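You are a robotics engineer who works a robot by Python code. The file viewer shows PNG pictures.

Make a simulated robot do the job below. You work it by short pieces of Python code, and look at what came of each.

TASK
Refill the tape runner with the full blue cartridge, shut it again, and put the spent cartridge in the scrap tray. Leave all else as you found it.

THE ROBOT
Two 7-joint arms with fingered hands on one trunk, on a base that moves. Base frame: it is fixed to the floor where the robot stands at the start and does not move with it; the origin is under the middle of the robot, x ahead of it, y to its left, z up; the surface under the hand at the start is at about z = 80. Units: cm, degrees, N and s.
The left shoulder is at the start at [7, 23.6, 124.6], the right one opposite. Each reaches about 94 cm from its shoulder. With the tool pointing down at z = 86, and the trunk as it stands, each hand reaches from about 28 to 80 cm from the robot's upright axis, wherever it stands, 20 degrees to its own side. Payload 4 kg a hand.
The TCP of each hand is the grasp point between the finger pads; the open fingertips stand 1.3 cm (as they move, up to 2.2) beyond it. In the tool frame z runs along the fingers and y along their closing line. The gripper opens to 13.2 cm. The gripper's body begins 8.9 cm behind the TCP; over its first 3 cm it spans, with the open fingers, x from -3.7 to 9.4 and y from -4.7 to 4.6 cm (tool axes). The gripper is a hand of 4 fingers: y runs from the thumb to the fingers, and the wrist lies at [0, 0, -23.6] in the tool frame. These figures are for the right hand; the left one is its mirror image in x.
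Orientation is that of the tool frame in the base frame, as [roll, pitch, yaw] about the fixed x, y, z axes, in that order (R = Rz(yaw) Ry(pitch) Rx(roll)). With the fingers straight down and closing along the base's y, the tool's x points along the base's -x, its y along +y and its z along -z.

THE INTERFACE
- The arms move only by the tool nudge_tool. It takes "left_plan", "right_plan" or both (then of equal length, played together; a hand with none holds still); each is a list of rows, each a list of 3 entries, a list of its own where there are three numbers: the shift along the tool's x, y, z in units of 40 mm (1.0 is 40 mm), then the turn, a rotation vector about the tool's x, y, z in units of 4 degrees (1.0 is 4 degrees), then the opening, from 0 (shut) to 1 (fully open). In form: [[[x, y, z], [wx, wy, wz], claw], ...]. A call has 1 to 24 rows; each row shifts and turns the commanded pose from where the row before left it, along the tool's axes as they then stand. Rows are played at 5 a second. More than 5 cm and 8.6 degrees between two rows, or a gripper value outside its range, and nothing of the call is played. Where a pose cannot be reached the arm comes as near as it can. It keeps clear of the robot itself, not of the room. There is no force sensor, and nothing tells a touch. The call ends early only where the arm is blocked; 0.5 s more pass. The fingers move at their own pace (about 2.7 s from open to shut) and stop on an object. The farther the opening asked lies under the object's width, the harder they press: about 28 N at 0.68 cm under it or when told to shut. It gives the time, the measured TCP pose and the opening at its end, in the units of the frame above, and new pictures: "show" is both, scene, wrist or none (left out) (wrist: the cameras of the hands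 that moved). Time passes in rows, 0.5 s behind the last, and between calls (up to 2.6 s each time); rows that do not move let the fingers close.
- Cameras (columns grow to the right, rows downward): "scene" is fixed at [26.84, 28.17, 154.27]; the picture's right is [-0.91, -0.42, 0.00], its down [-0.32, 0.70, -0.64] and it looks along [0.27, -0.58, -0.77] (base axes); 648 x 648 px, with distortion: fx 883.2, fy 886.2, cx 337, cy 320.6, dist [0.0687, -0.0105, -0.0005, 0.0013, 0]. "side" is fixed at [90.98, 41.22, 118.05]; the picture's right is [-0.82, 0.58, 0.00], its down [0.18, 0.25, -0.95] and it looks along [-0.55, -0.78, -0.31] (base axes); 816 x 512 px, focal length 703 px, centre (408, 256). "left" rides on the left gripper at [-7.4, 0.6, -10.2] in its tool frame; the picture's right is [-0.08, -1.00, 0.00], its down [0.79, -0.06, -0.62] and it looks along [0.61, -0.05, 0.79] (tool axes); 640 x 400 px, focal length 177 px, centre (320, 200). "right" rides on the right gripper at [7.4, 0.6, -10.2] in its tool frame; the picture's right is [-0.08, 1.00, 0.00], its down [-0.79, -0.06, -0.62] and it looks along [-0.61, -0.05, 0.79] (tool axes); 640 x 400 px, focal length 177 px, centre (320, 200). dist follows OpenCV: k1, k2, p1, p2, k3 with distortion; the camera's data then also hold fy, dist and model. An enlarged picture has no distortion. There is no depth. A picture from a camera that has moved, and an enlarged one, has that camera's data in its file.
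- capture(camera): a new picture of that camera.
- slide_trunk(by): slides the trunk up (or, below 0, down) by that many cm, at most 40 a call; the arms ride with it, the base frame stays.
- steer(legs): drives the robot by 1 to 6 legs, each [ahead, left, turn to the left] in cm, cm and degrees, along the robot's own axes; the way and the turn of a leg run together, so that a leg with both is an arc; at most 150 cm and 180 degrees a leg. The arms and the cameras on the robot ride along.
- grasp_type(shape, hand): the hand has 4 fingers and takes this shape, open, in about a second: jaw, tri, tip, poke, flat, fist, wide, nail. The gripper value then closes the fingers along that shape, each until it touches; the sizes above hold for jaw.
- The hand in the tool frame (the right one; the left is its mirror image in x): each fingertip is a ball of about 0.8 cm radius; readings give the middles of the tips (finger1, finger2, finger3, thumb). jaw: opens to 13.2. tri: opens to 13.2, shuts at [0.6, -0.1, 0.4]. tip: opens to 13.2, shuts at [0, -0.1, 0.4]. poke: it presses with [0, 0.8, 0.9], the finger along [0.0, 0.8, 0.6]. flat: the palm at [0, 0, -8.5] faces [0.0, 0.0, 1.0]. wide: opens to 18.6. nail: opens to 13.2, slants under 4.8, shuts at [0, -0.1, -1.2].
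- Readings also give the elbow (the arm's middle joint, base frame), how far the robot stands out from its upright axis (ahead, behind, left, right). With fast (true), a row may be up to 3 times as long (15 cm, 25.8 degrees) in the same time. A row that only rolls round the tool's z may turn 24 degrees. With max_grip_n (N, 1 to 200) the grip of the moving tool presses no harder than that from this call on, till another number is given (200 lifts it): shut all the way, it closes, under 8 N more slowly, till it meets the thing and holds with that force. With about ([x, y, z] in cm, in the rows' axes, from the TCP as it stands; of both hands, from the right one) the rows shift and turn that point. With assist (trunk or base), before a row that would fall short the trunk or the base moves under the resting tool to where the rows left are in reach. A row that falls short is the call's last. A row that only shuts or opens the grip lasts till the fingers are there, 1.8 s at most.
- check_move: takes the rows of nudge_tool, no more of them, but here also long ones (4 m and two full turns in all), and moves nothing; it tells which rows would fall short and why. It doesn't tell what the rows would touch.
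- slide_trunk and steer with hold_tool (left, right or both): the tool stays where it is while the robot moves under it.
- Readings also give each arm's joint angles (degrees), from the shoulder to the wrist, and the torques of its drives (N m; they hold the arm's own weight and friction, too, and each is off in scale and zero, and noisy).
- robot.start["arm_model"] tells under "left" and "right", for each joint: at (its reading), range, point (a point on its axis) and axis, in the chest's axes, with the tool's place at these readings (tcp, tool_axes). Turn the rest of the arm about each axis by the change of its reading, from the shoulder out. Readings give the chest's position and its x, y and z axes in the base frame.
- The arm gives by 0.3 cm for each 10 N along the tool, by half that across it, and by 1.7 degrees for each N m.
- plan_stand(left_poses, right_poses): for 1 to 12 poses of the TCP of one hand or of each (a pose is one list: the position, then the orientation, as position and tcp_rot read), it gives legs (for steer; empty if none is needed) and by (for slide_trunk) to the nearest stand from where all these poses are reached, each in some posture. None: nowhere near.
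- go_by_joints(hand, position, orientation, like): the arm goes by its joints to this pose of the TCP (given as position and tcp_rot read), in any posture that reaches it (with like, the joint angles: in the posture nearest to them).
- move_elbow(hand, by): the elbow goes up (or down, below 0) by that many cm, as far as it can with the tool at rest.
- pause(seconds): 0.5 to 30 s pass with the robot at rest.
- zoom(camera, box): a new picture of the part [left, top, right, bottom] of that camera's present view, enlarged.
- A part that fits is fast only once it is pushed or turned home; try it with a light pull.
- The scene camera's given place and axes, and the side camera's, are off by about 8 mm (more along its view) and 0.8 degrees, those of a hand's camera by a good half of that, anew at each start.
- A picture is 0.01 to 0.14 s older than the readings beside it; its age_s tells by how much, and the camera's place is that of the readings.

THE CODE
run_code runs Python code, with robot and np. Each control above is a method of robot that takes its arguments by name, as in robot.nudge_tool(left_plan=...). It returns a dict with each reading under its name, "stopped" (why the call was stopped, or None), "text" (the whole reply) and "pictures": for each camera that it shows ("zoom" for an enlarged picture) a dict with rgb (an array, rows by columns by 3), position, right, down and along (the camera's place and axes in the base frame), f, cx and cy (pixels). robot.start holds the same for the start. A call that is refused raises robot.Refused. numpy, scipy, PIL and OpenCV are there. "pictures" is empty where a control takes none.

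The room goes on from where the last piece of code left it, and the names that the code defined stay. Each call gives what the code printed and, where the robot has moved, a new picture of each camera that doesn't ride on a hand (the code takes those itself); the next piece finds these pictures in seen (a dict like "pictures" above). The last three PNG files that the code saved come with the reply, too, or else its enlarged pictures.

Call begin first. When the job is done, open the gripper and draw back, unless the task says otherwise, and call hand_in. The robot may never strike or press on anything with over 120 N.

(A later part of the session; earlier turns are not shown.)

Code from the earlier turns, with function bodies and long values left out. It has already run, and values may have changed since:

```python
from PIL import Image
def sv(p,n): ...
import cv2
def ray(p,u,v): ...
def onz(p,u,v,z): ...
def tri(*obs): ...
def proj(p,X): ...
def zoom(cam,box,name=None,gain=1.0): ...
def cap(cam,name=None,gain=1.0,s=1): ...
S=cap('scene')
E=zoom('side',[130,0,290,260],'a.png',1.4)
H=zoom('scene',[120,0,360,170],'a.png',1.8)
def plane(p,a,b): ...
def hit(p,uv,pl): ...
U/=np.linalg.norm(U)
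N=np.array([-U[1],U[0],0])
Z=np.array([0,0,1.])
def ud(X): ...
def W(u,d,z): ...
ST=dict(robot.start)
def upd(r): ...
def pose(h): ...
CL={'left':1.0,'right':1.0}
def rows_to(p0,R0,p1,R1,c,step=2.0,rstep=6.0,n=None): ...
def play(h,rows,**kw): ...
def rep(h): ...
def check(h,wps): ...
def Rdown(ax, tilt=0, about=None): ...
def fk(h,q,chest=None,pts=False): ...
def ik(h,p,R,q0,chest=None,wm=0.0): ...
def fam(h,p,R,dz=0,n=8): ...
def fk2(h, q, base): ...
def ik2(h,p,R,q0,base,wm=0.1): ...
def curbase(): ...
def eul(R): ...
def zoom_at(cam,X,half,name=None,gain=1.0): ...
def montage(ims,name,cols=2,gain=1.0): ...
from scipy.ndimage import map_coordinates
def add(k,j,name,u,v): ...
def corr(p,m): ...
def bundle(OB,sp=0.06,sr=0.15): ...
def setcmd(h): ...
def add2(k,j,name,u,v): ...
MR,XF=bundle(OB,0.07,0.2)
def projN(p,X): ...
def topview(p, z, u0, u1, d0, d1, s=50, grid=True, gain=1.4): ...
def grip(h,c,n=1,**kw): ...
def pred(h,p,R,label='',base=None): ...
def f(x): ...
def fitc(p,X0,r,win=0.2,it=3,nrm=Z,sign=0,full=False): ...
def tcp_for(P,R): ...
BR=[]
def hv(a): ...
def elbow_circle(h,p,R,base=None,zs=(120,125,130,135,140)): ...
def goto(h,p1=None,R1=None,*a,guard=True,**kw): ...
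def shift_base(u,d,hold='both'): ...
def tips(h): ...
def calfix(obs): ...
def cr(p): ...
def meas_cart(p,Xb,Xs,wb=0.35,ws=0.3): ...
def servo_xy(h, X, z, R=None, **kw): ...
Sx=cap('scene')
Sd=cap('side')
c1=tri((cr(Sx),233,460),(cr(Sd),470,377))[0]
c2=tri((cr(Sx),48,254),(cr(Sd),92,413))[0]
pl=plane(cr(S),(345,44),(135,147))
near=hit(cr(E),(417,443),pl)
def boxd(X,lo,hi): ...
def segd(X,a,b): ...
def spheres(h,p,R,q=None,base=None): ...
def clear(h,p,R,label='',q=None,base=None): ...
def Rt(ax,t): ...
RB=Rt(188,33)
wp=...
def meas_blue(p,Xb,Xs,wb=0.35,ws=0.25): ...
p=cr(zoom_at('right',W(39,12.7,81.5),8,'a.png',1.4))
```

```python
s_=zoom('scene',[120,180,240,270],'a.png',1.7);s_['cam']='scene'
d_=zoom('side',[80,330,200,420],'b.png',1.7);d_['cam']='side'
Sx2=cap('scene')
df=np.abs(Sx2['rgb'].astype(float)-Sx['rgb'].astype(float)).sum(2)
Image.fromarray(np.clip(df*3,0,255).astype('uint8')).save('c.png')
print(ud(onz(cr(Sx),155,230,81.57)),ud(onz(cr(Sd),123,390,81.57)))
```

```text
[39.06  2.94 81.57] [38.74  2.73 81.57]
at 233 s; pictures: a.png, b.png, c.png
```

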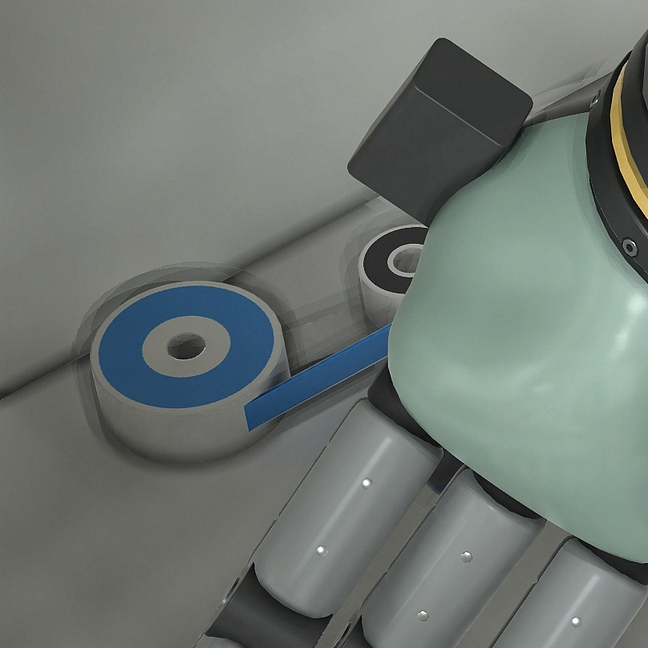

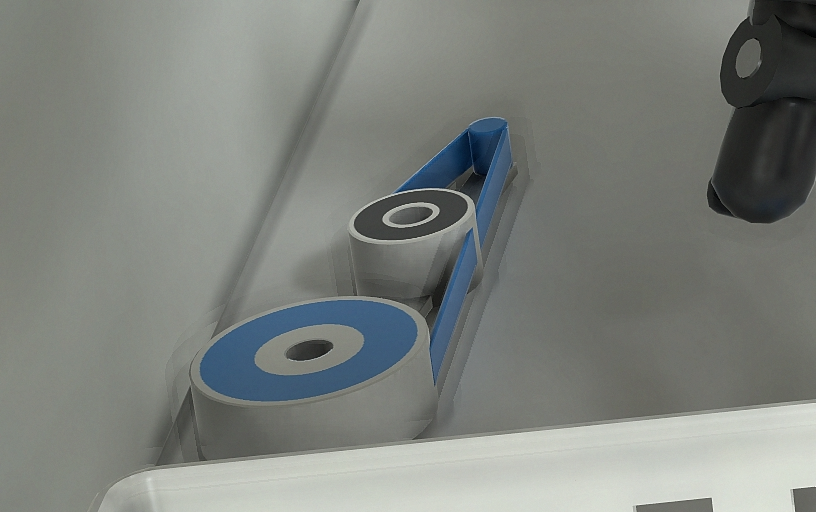

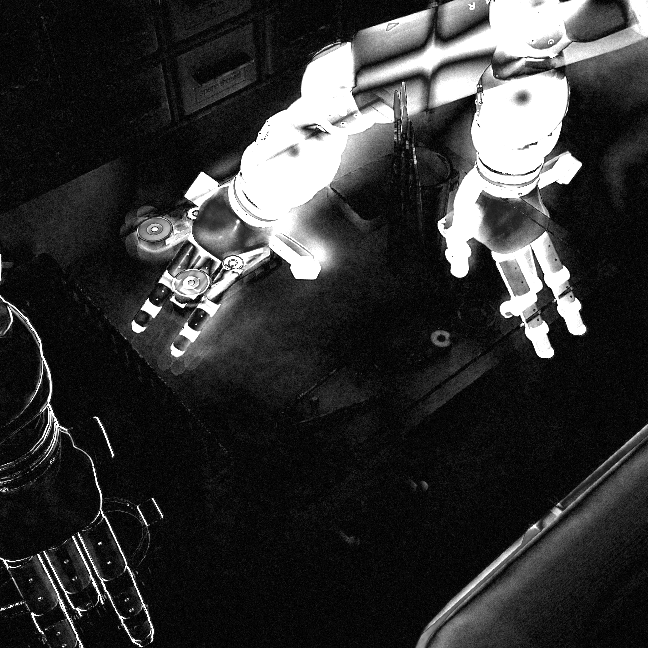

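```python
goto('right',W(40.3,17,84.8),RB,step=1.2,q=True)
goto('right',W(39,27,89),RB,step=1.5,q=True)
goto('right',W(38,29,90),Rdown(246),step=1.5,rstep=5)
upd(robot.grasp_type(shape='poke',hand='right'));print(ST['right_fingertips'],ST['right_gripper_width'])
z=zoom_at('side',W(38,29,95),14,'a.png',1.7)
s_=zoom_at('scene',W(36,5,81.5),9,'b.png',1.7)
p=cr(s_);Bb,Bs=meas_blue(p,W(39,2.9,81.57),W(33.7,3.5,81.55),0.4,0.4)
```

```text
right t 239.6 pos [ 53.21 -19.93  90.01] ud [38.15 29.04 90.01] rot [ 179.9   -0.1 -114.2] w 5.38 q [  95.4   25.3 -116.6   92.1  -65.7    3.9  -23.5] elbow ud [ 16.63  43.8  132.92]
    err [0.15 0.04 0.01] 0.2 deg
[[2.3, 0.88, -3.03], [-0.03, 1.11, -3.06], [-2.27, 0.88, -2.96], [-0.01, 0.29, 0.48]] 0.0
big [39.01  2.76 81.57] [0.95 1.  ] [1.88 1.  ] small [33.76  3.71 81.55] [1.06 1.  ] len 5.339 hd -124.25
at 241 s; pictures: scene, side, a.png, b.png
```

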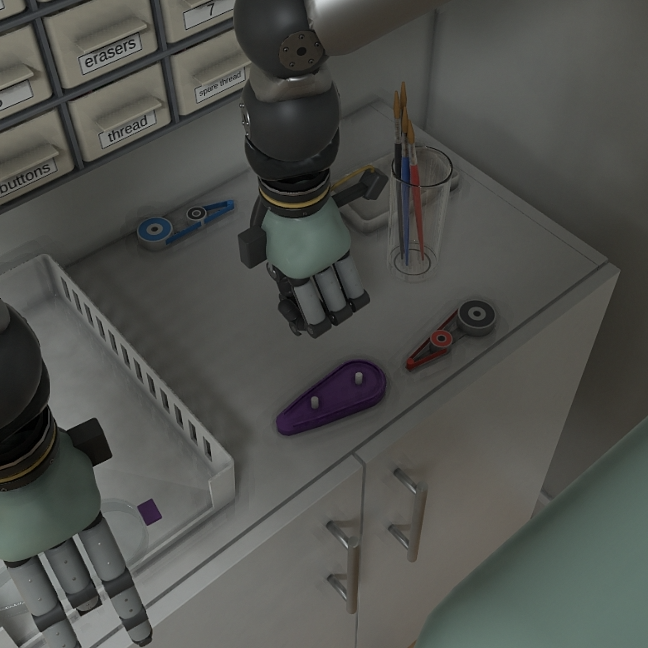

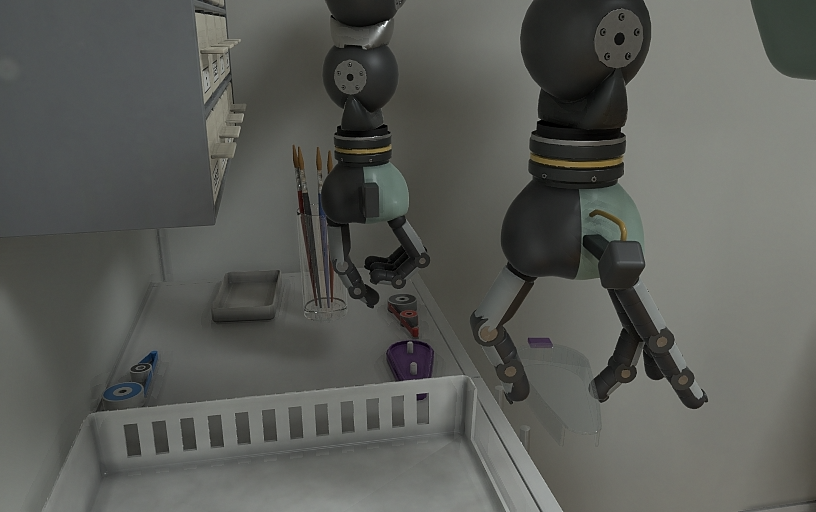

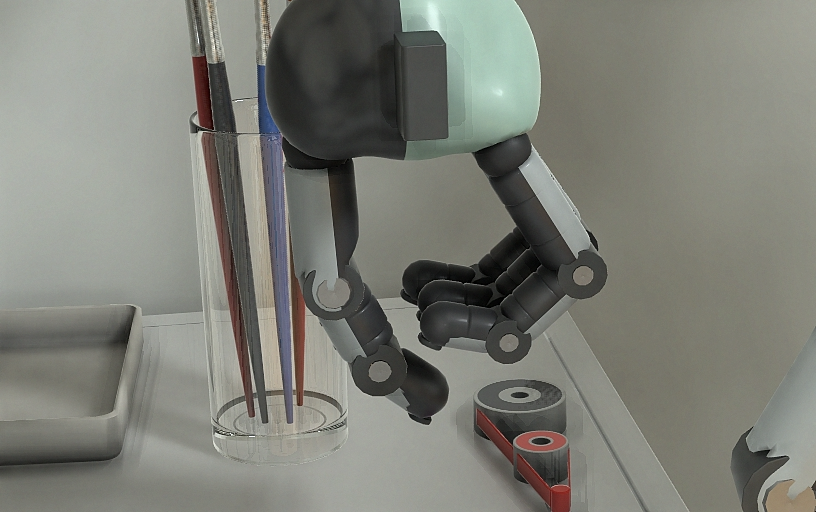

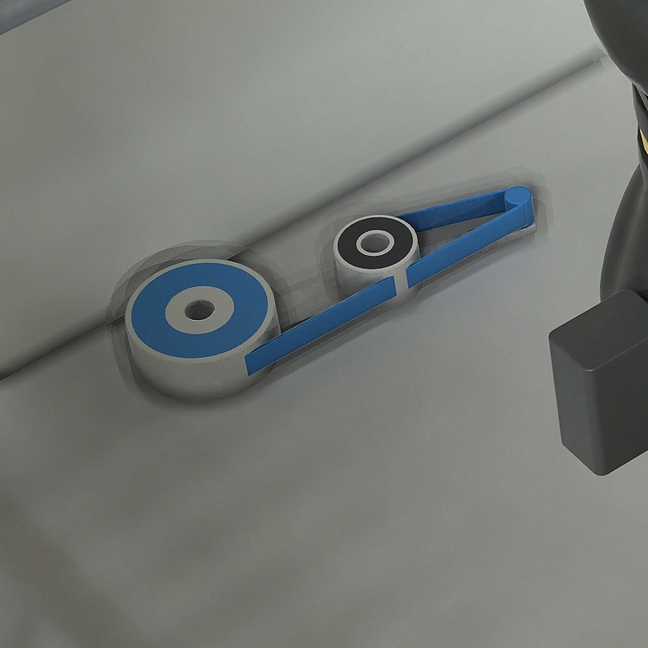

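```python
def Rp(t): return Rdown(246,t,-U)
TH=np.array([0,0.29,0.48])
def tcp_th(P,R): return np.array(P)-R@TH
_sph=spheres
def spheres(h,p,R,q=None,base=None):
    L,q=_sph(h,p,R,q,base)
    if ST[h+'_shape']!='tip': L=[l for l in L if not l[0].startswith('sp')]
    return L,q
wp=[(tcp_th(W(39,22,86),Rp(40)),Rp(40)),(tcp_th(W(39,12,84),Rp(47)),Rp(47)),(tcp_th(W(39,2.76,83.8),Rp(47)),Rp(47)),(tcp_th(W(39,2.76,82.15),Rp(47)),Rp(47)),(tcp_th(W(40,12,82.15),Rp(45)),Rp(45)),(tcp_th(W(42,25.5,82.15),Rp(32)),Rp(32))]
for p_,R_ in wp: clear('right',p_,R_,np.round(ud(p_)));pred('right',p_,R_)
check('right',wp)
```

```text
[39. 22. 87.] [ 53.  38. -78. 102. -42. -59. -62.] {}
 right [ 53.  38. -78. 102. -42. -59. -62.] err 0.00 m 42 elbow [ 10.  53. 114.] j5 [ 33.  37. 110.] wrist [ 39.  37. 105.]
[39. 12. 85.] [ 61.  31. -93.  83. -20. -49. -73.] {}
 right [ 61.  31. -93.  83. -20. -49. -73.] err 0.00 m 54 elbow [ 14.  49. 116.] j5 [ 33.  32. 105.] wrist [ 39.  29. 101.]
[39.  3. 84.] [ 57.  19. -77.  57. -18. -38. -91.] {'cab': (1.2, 'wrist'), 'handles': (2.6, 'wrist'), 'brush': (4.7, 'fore1'), 'back': (1.6, 'thumb')}
 right [ 57.  19. -77.  57. -18. -38. -91.] err 0.00 m 42 elbow [ 20.  48. 114.] j5 [ 34.  25. 105.] wrist [ 39.  20. 100.]
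[39.  3. 83.] [ 56.  18. -78.  53. -16. -36. -92.] {'cab': (2.4, 'wrist'), 'handles': (3.5, 'j5'), 'brush': (4.6, 'fore2'), 'back': (1.6, 'thumb')}
 right [ 56.  18. -78.  53. -16. -36. -92.] err 0.00 m 41 elbow [ 21.  48. 113.] j5 [ 34.  25. 103.] wrist [39. 20. 99.]
[40. 12. 83.] [ 54.  29. -84.  79. -20. -49. -81.] {}
 right [ 54.  29. -84.  79. -20. -49. -81.] err 0.00 m 52 elbow [ 15.  50. 113.] j5 [ 34.  32. 104.] wrist [40. 29. 99.]
[42. 26. 83.] [ 56.  32. -83.  98. -54. -56. -48.] {}
 right [ 56.  32. -83.  98. -54. -56. -48.] err 0.00 m 30 elbow [ 13.  50. 114.] j5 [ 37.  37. 109.] wrist [ 42.  38. 103.]
every row is in reach
right fingertips at the last pose, as now bent (base frame): [[54.8, -19.0, 84.8], [55.6, -16.8, 84.7], [56.7, -14.8, 84.8], [57.9, -17.9, 82.2]]
at 241 s; pictures: scene, side
```

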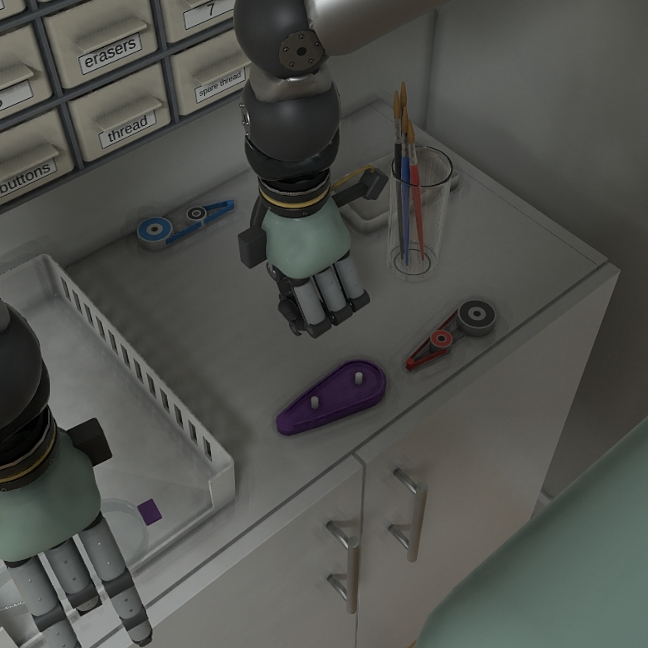

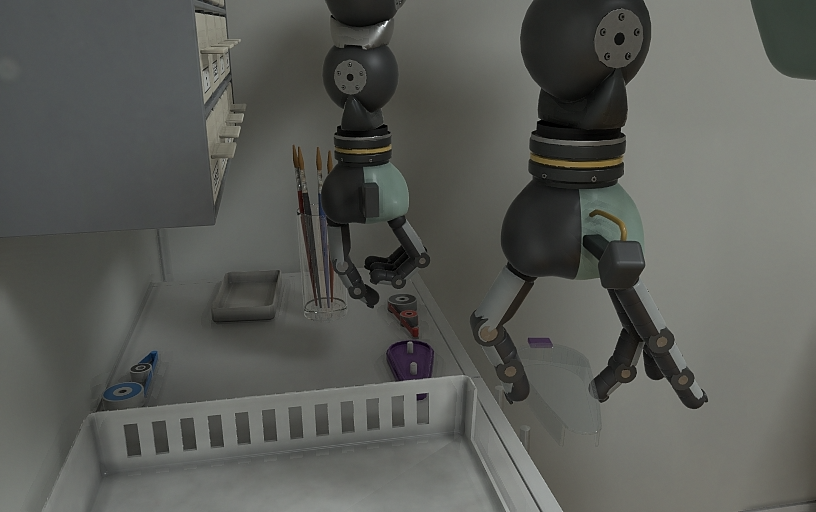

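```python
CL['right']=0.0
R49=Rp(49)
goto('right',tcp_th(W(39,22,87),Rp(40)),Rp(40),step=1.5,rstep=4,q=True);clear('right',*pose('right'),'now',q=ST['right_joint angles'])
goto('right',tcp_th(W(39,11,84),R49),R49,step=1.2,rstep=3);clear('right',*pose('right'),'now',q=ST['right_joint angles'])
goto('right',tcp_th(W(39,6.5,83.6),R49),R49,step=0.8);clear('right',*pose('right'),'now',q=ST['right_joint angles'])
print(tips('right'))
p=cr(zoom_at('right',W(38,4,82),9,'a.png',1.5));meas_blue(p,Bb,Bs)
z=zoom_at('side',W(35,15,94),22,'b.png',1.5)
```

```text
now [  89.   29. -124.  104.  -41.  -47.  -25.] {}
right t 246.6 pos [ 69.79 -26.19  84.66] ud [39.18 11.35 84.66] rot [-131.1    0.1 -114.1] w 0.0 q [  83.8   22.8 -126.6   83.4  -21.3  -43.1  -40.3] elbow ud [ 17.96  43.9  125.02]
    err [0.18 0.18 0.13] 0.2 deg
now [  84.   23. -127.   83.  -21.  -43.  -40.] {}
right t 248.2 pos [ 73.99 -28.15  84.06] ud [39.1   6.71 84.06] rot [-131.1    0.1 -114.1] w 0.0 q [  81.9   18.9 -125.6   71.4  -20.2  -35.6  -42.9] elbow ud [ 20.31  43.23 124.02]
    err [ 0.1   0.04 -0.07] 0.2 deg
now [  82.   19. -126.   71.  -20.  -36.  -43.] {'cab': (5.2, 'wrist'), 'handles': (4.9, 'j5'), 'back': (5.6, 'thumb')}
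[[36.81  9.91 85.38]
 [39.08  9.96 85.42]
 [41.35  9.91 85.41]
 [39.12  6.4  83.73]]
big [39.08  2.5  81.57] [0.95 0.77] [1.88 0.64] small [33.86  3.46 81.55] [1.06 0.81] len 5.316 hd -124.44
at 248 s; pictures: scene, side, a.png, b.png
```

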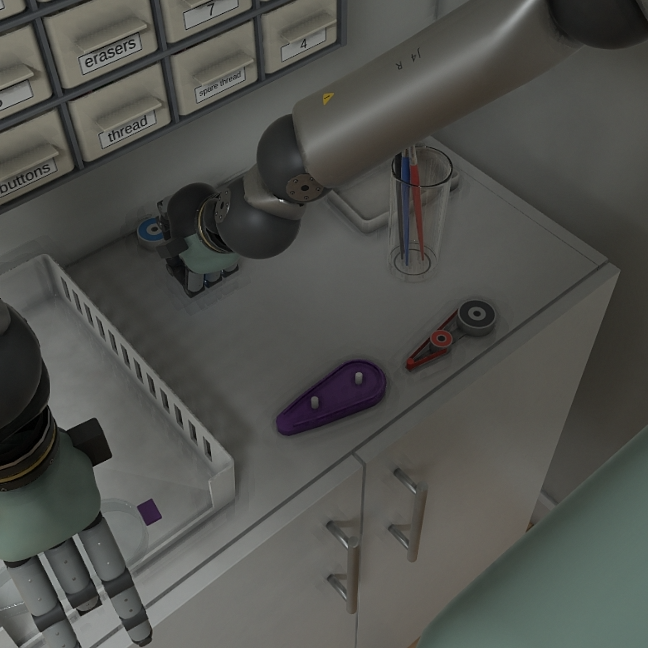

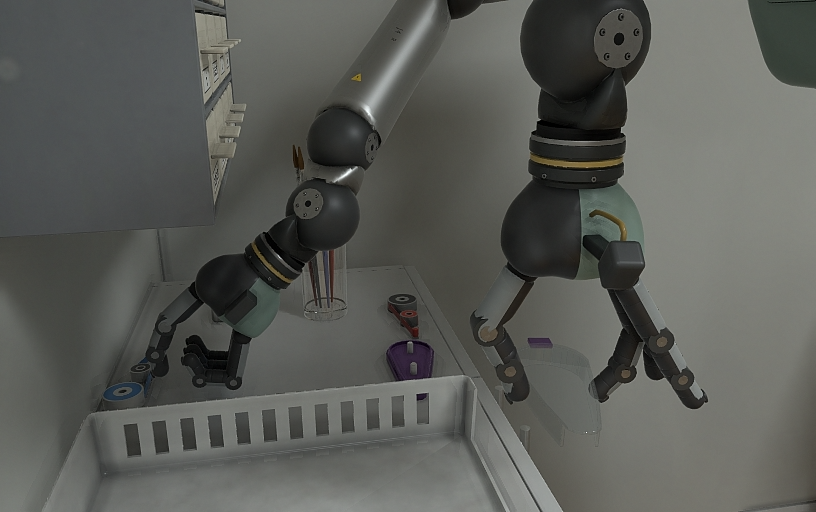

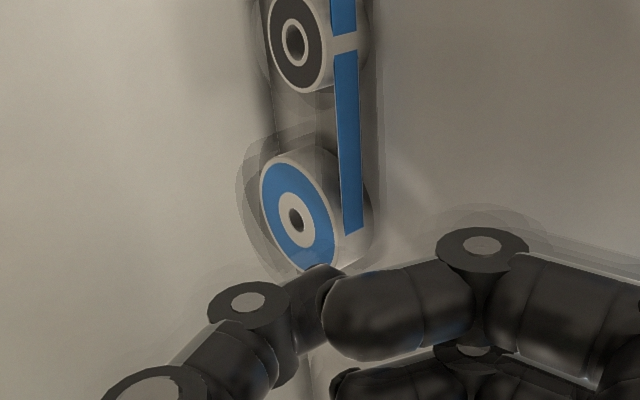

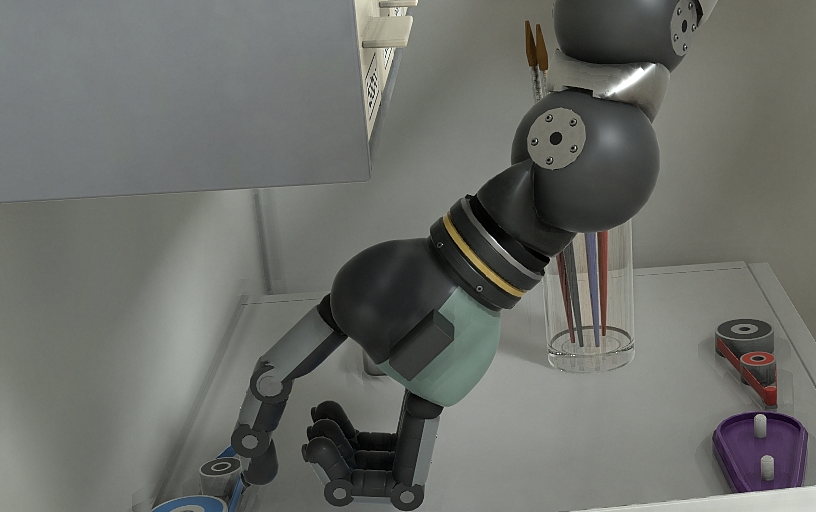

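```python
goto('right',tcp_th(W(38.95,4.2,83.3),R49),R49,step=0.6,q=True)
goto('right',tcp_th(W(38.95,2.65,83.0),R49),R49,step=0.4,hold=1);clear('right',*pose('right'),'now',q=ST['right_joint angles'])
print(tips('right'))
z0=zoom_at('side',W(39,4,83),7);r0=zoom_at('right',W(39,3,82),6)
goto('right',tcp_th(W(38.95,2.65,82.2),R49),R49,step=0.15,hold=1);print(tips('right'),ST['right_fingertips'][3])
z1=zoom_at('side',W(39,4,83),7);r1=zoom_at('right',W(39,3,82),6)
montage([z0,z1],'a.png',1,1.8);montage([r0,r1],'b.png',1,1.5)
```

```text
right t 250.4 pos [ 77.5  -29.75  83.6 ] ud [39.07  2.86 83.6 ] rot [-131.1    0.1 -114.1] w 0.0 q [  79.3   14.4 -124.7   59.   -19.3  -28.5  -45.3] elbow ud [ 22.35  42.61 122.43]
    err [0.12 0.03 0.07] 0.2 deg
now [  79.   14. -125.   59.  -19.  -28.  -45.] {'cab': (2.5, 'wrist'), 'handles': (2.0, 'j5'), 'back': (1.8, 'thumb')}
[[36.77  6.05 84.92]
 [39.04  6.1  84.96]
 [41.31  6.06 84.95]
 [39.09  2.54 83.27]]
right t 251.9 pos [ 77.45 -29.78  82.68] ud [39.02  2.89 82.68] rot [-131.1    0.  -114.1] w 0.0 q [  78.2   13.7 -125.    57.3  -18.4  -28.1  -45.7] elbow ud [ 23.22  42.97 121.59]
    err [ 0.07  0.07 -0.05] 0.1 deg
[[36.73  6.09 84.01]
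 [39.    6.14 84.04]
 [41.27  6.09 84.03]
 [39.04  2.58 82.35]] [-0.02, 0.04, 0.45]
at 252 s; pictures: scene, side, a.png, b.png
```

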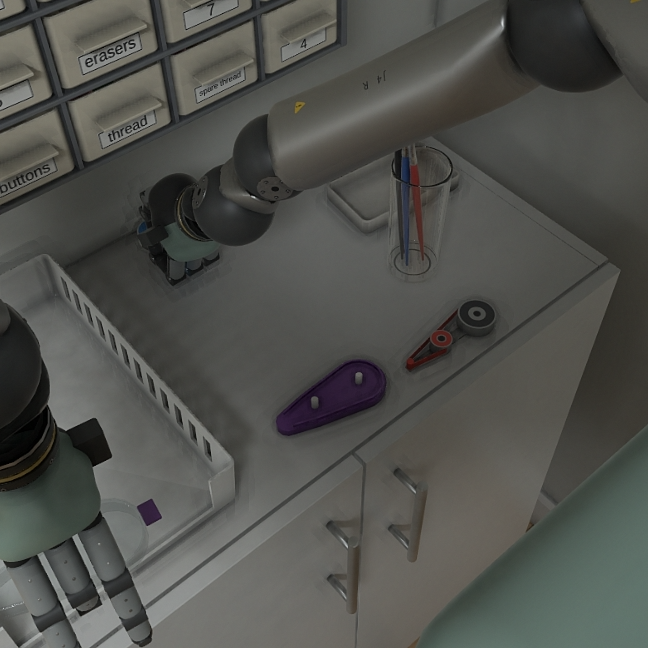

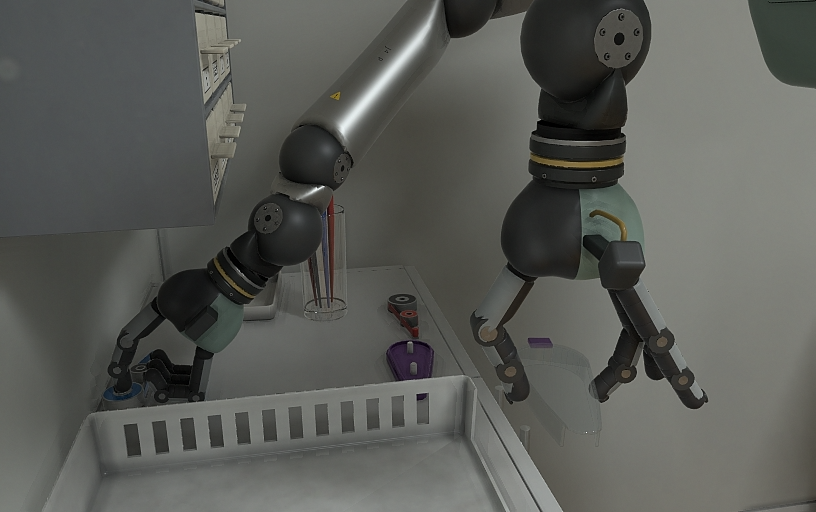

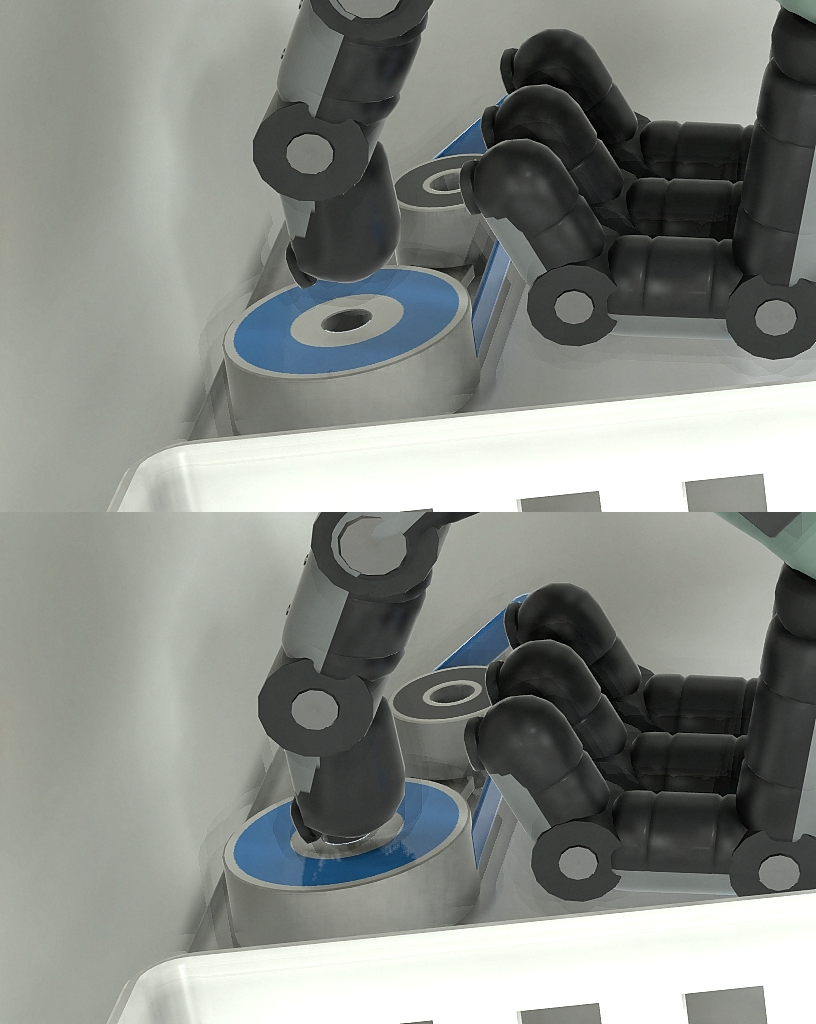

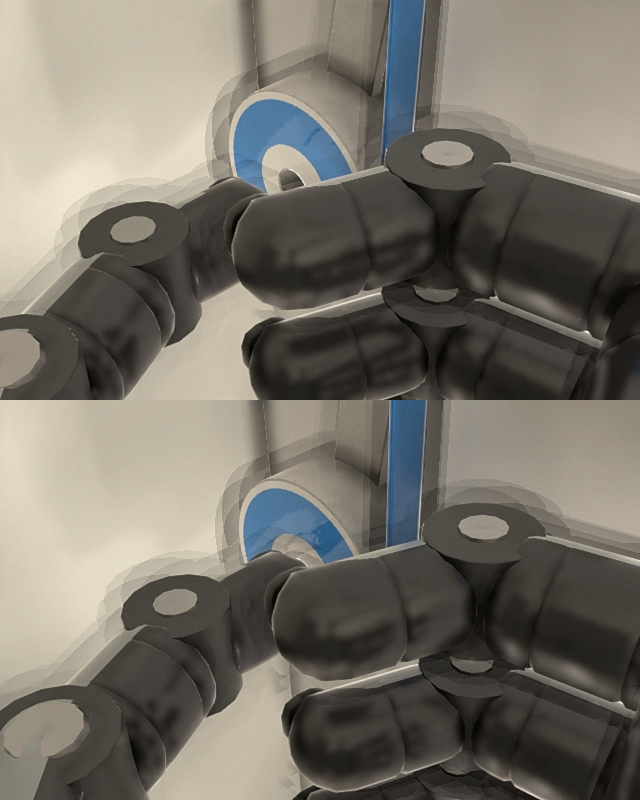

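```python
ZD=81.9
goto('right',tcp_th(W(38.95,2.65,ZD),R49),R49,step=0.1,hold=1,q=True);print(tips('right')[3],ST['right_fingertips'][3])
goto('right',tcp_th(W(39.2,6.65,ZD),R49),R49,step=0.4,hold=1);print(tips('right')[3],ST['right_fingertips'][3])
z1=zoom_at('side',W(39,7,83),7,'a.png',1.8);r1=zoom_at('right',W(38,6.5,82),8,'b.png',1.5)
```

```text
[39.02  2.41 82.42] [-0.02, -0.14, 0.41]
right t 255.4 pos [ 73.96 -28.09  82.69] ud [39.15  6.77 82.69] rot [-130.8    0.2 -114.2] w 0.0 q [  78.5   18.8 -123.4   69.1  -18.1  -36.4  -46.3] elbow ud [ 20.17  43.59 122.24]
    err [-0.05 -0.06  0.26] 0.4 deg
[39.2   6.43 82.42] [-0.05, -0.01, 0.43]
at 255 s; pictures: scene, side, a.png, b.png
```

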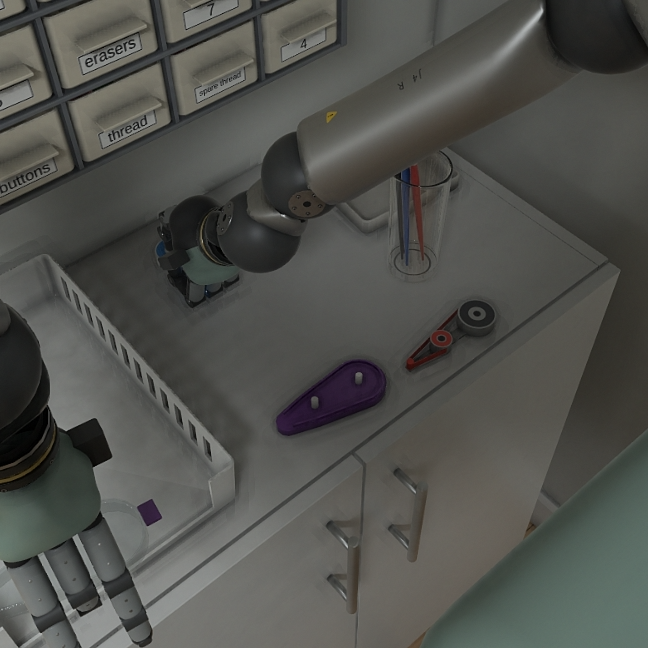

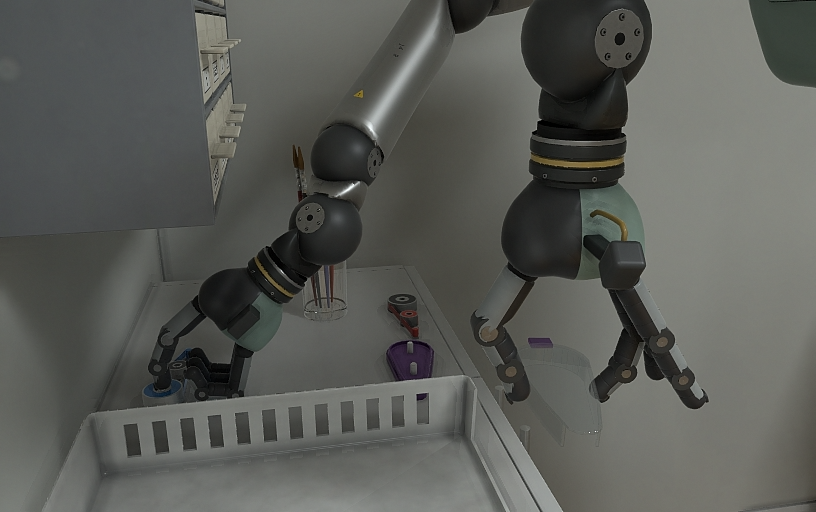

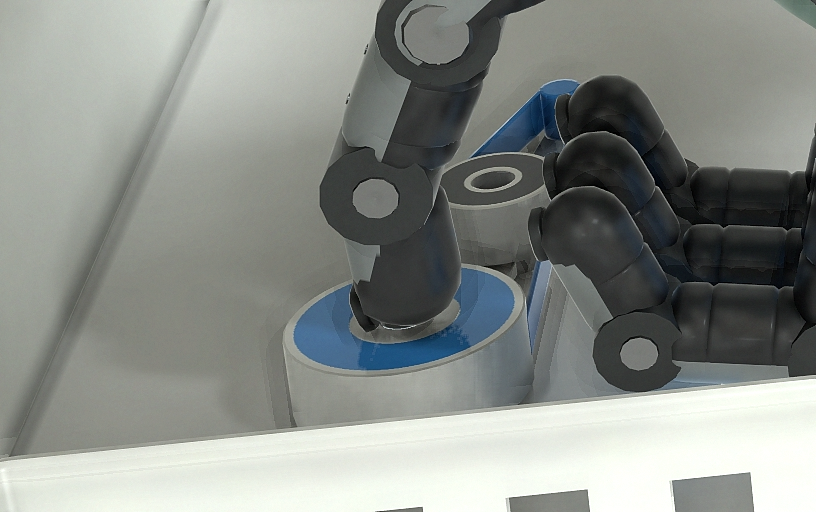

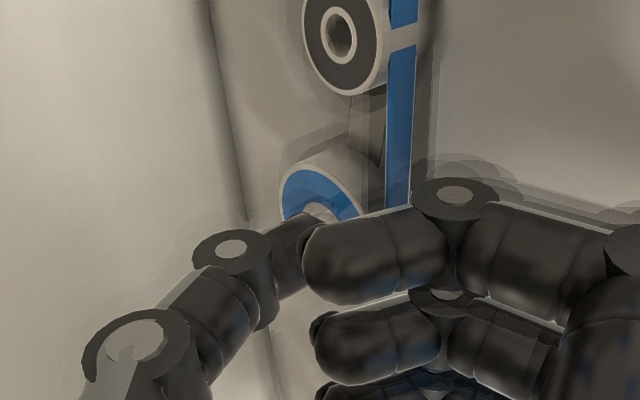

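```python
goto('right',tcp_th(W(40.3,15,82.0),Rp(44)),Rp(44),step=0.6,hold=1)
z0=zoom_at('side',W(40.3,15,83),7)
goto('right',tcp_th(W(41.5,25.2,82.08),Rp(32)),Rp(32),step=0.6,hold=1)
z1=zoom_at('side',W(41.5,27,83),8);montage([z0,z1],'a.png',1,1.8)
goto('right',tcp_th(W(41.5,25.2,85),Rp(32)),step=0.5,q=True)
goto('right',W(41.5,27,89),Rdown(240),step=1,rstep=4,hold=1)
p=cr(zoom_at('right',W(38,25.5,81.5),11,'b.png',1.4))
```

```text
right t 258.6 pos [ 66.8 -23.5  82.8] ud [40.42 15.17 82.8 ] rot [-135.6    0.  -114. ] w 0.0 q [  79.5   24.7 -120.3   86.7  -27.   -45.2  -41.2] elbow ud [ 16.76  44.01 123.17]
    err [0.12 0.05 0.25] 0.4 deg
right t 262.2 pos [ 58.18 -18.31  82.89] ud [41.65 25.16 82.89] rot [-147.8    0.  -113.8] w 0.0 q [  78.2   28.1 -112.   100.   -49.6  -44.8  -27.4] elbow ud [ 15.4   45.37 123.23]
    err [ 0.15 -0.05  0.25] 0.3 deg
right t 266.0 pos [ 56.43 -17.69  88.8 ] ud [41.51 27.01 88.8 ] rot [ 179.9    0.  -119.9] w 0.0 q [  86.4   21.1 -104.    81.9  -74.3   -1.2  -23.3] elbow ud [ 19.35  42.76 128.06]
    err [ 0.01  0.01 -0.2 ] 0.1 deg
at 266 s; pictures: scene, side, a.png, b.png
```

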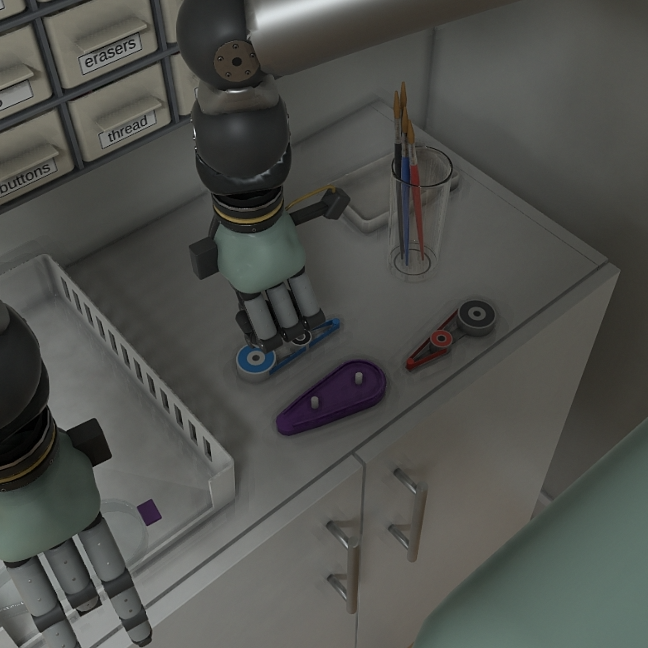

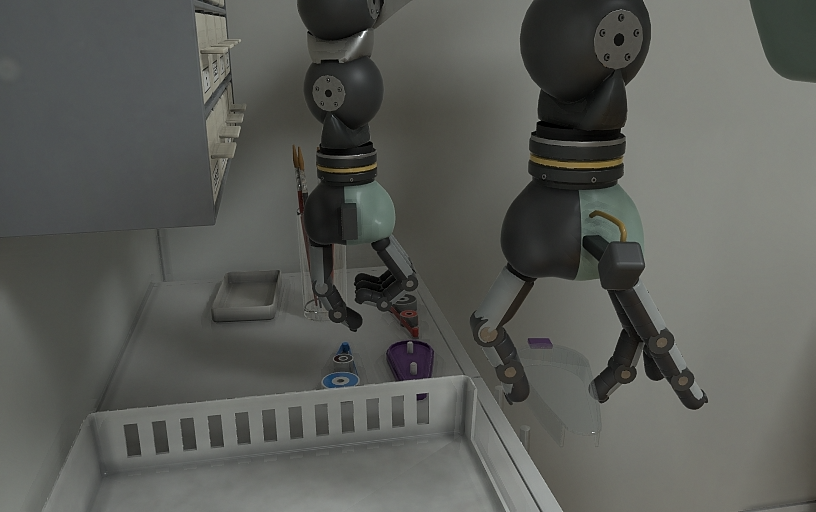

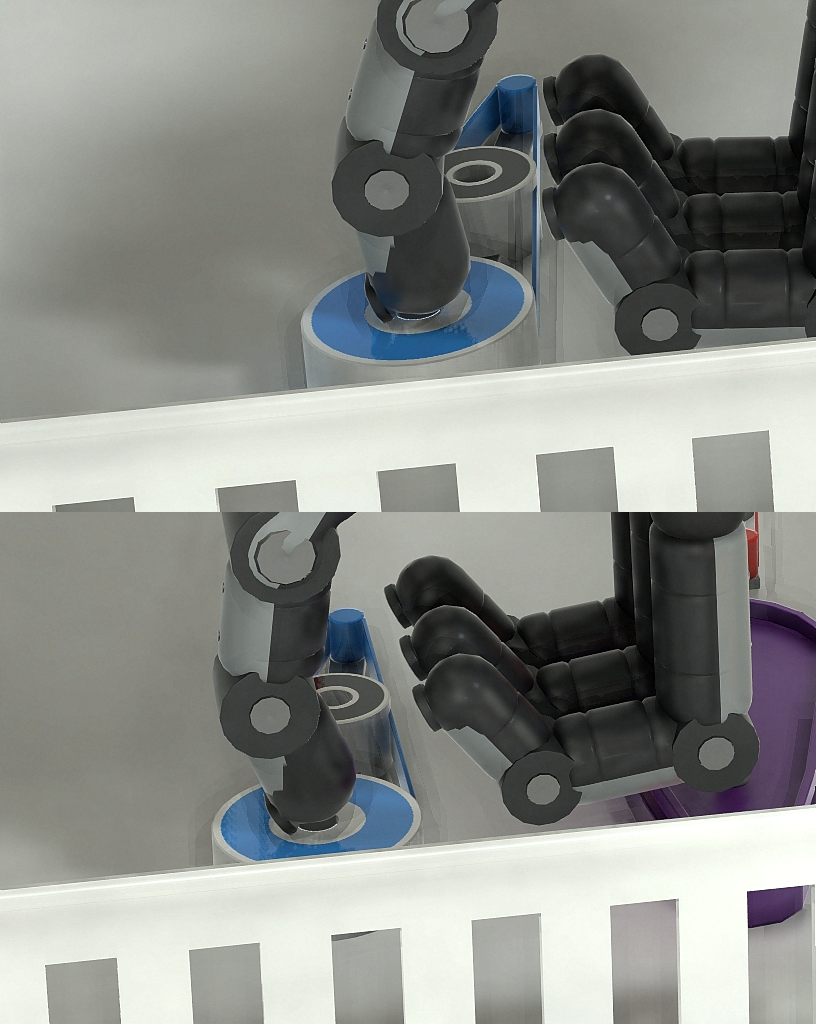

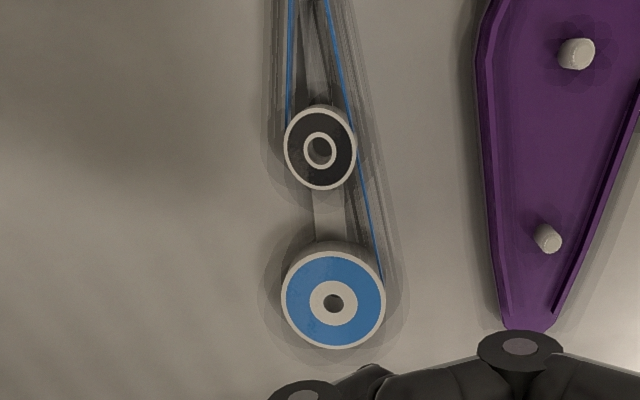

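```python
Bb,Bs=meas_blue(p,W(41.5,25.2,81.57),W(36.2,25.4,81.55),0.4,0.4)
hb=np.degrees(np.arctan2(*(Bs-Bb)[[1,0]]))%360;print(hb)
upd(robot.grasp_type(shape='tip',hand='right'));grip('right',0.43,2)
goto('right',W(40.5,28,90.5),Rdown(150),step=1,rstep=7,q=True)
clear('right',tcp_for(Bb,Rdown(hb-180)),Rdown(hb-180),'grasp',q=ik2('right',tcp_for(Bb,Rdown(hb-180)),Rdown(hb-180),list(ST['right_joint angles'][:6])+[150],curbase())[0])
goto('right',W(41,26,89),Rdown(hb-180),step=1,rstep=7,hold=1);clear('right',*pose('right'),'now',q=ST['right_joint angles'])
p=cr(zoom_at('right',W(39,25.3,81.5),10,'a.png',1.4));Bb,Bs=meas_blue(p,Bb,Bs)
```

```text
big [41.59 25.3  81.57] [0.95 0.98] [1.89 1.  ] small [36.33 25.42 81.55] [1.07 0.28] len 5.266 hd -115.40
244.5999168708742
right c 0.430 w 5.59 [[2.26, 10.28, -1.33], [-0.03, 3.36, 0.45], [-2.23, 10.04, -1.07], [0.05, -3.96, 0.31]]
grasp [  79.   16. -107.   68.  -68.   -2.  144.] {'cab': (4.5, 'j5'), 'handles': (2.5, 'j5'), 'ltray': (3.8, 'cam')}
right t 275.3 pos [ 57.05 -18.34  89.  ] ud [41.17 26.18 89.  ] rot [-179.7   -0.1   64.6] w 5.64 q [  88.3   20.4 -106.7   80.2  -72.6    1.3  151.4] elbow ud [ 19.76  43.01 128.75]
    err [0.17 0.18 0.  ] 0.3 deg
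now [  88.   20. -107.   80.  -73.    1.  151.] {'cab': (5.3, 'palm2'), 'handles': (3.6, 'wrist')}
big [41.57 25.27 81.57] [0.95 1.  ] [1.87 1.  ] small [36.4  25.49 81.55] [0.99 0.36] len 5.168 hd -116.46
at 275 s; pictures: scene, side, a.png
```

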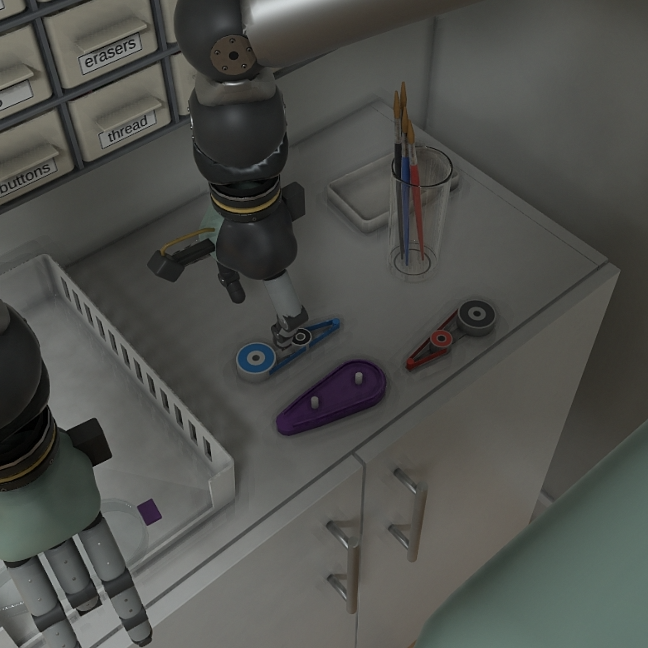

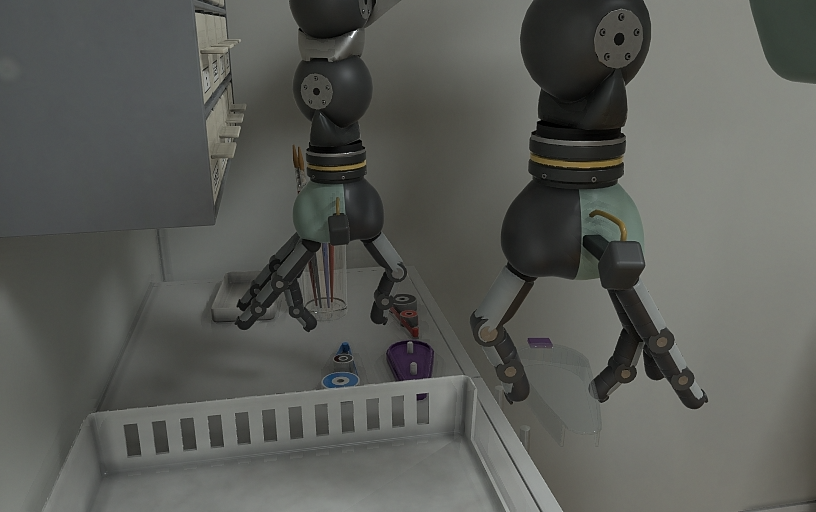

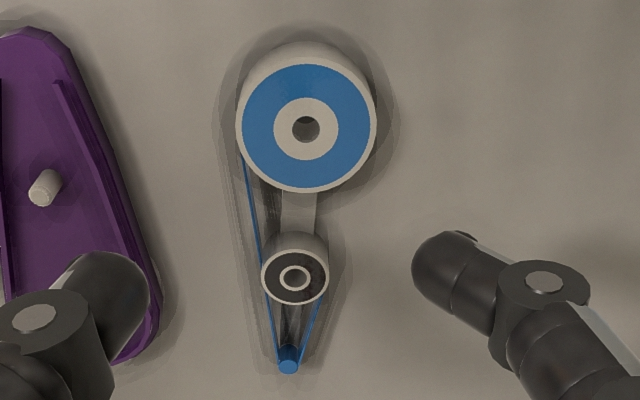

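```python
def coarse(p,X0,terms,rad=0.7,st=0.05):
    img=cv2.GaussianBlur(np.asarray(p['rgb']).astype('float32'),(0,0),0.7).min(2)
    th=np.linspace(0,2*np.pi,36,endpoint=False);D=np.c_[np.cos(th),np.sin(th),0*th]
    g=np.arange(-rad,rad+1e-6,st);G=np.array([[a,b,0] for a in g for b in g])+X0;sc=0
    for r,w in terms:
        a,b=projN(p,G[:,None,:]+r*D[None]);sc=sc+w*map_coordinates(img,[b,a],order=1,mode='nearest').mean(1)
    return G[np.argmax(sc)]
def meas(p,Xb,Xs,rad=0.7,q=False):
    out=[]
    if Xb is not None:
        X=coarse(p,Xb,[(0.85,1),(1.05,-1),(1.8,-1),(1.97,1)],rad);a=fitc(p,X,0.945,0.08,sign=-1);a2=fitc(p,a[0],1.885,0.08,sign=1)
        if not q: print('big',ud(a[0]),np.round(a[1:],3),np.round(a2[1:],3),end=' ')
        out.append((a[0]+a2[0])/2 if a2[2]>0.8 else a[0])
    if Xs is not None:
        X=coarse(p,Xs,[(0.47,1),(0.62,-1),(0.98,-1),(1.11,1)],rad);b=fitc(p,X,1.06,0.07,sign=1)
        if not q: print('small',ud(b[0]),np.round(b[1:],3),end=' ')
        out.append(b[0])
    if len(out)==2 and not q: v=out[1]-out[0];print('len %.3f hd %.2f'%(np.linalg.norm(v[:2]),hdg(v)),end='')
    if not q: print()
    return out
def hdg(v): return np.degrees(np.arctan2(v[1],v[0]))%360
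Bb,Bs=meas(p,Bb,Bs)
servo_xy('right',Bb,83.8,Rdown(hdg(Bs-Bb)-180),step=1,hold=1)
p=cr(zoom_at('right',W(39.5,25.3,81.5),9));Bb,Bs=meas(p,Bb,Bs)
servo_xy('right',Bb,82.02,step=0.4,hold=1)
p=cr(zoom_at('right',W(39.5,25.3,81.5),9,'a.png',1.4));Bb,Bs=meas(p,Bb,Bs)
def totool(h,X):
    pm,Rm=pose(h);return Rm.T@(np.array(X)-pm)
print(totool('right',Bb),totool('right',Bs),ST['right_fingertips'])
z=zoom_at('side',W(41.5,25.3,82),6,'b.png',1.7)
```

```text
big [41.57 25.27 81.57] [0.95 1.  ] [1.87 1.  ] small [36.3  26.11 81.55] [1.05 1.  ] len 5.327 hd 236.90
right t 276.9 pos [ 57.93 -18.37  83.61] ud [41.5  25.36 83.61] rot [-179.7    0.    56.9] w 5.64 q [  82.2   17.4 -107.2   71.9  -69.1   -1.1  154.3] elbow ud [ 21.55  43.11 125.44]
    err [ 0.11  0.36 -0.19] 0.3 deg
big [41.63 25.3  81.57] [0.94 1.  ] [1.86 1.  ] small [36.4  26.14 81.55] [1.04 0.98] len 5.290 hd 236.84
right t 278.2 pos [ 58.33 -18.45  81.87] ud [41.59 24.97 81.87] rot [-179.8    0.1   56.9] w 5.64 q [  80.4   16.2 -107.8   68.9  -67.5   -1.4  152.7] elbow ud [ 22.09  42.74 124.21]
    err [ 0.09  0.1  -0.15] 0.2 deg
big [41.6  25.42 81.57] [0.94 0.99] [1.85 1.  ] small [36.4  26.26 81.55] [1.04 0.9 ] len 5.272 hd 236.82
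[-0.06 -0.45  0.3 ] [-5.33 -0.46  0.33] [[2.32, 10.14, -1.12], [0.01, 3.55, 0.48], [-2.29, 10.21, -1.19], [-0.01, -3.87, 0.42]]
at 278 s; pictures: scene, side, a.png, b.png
```

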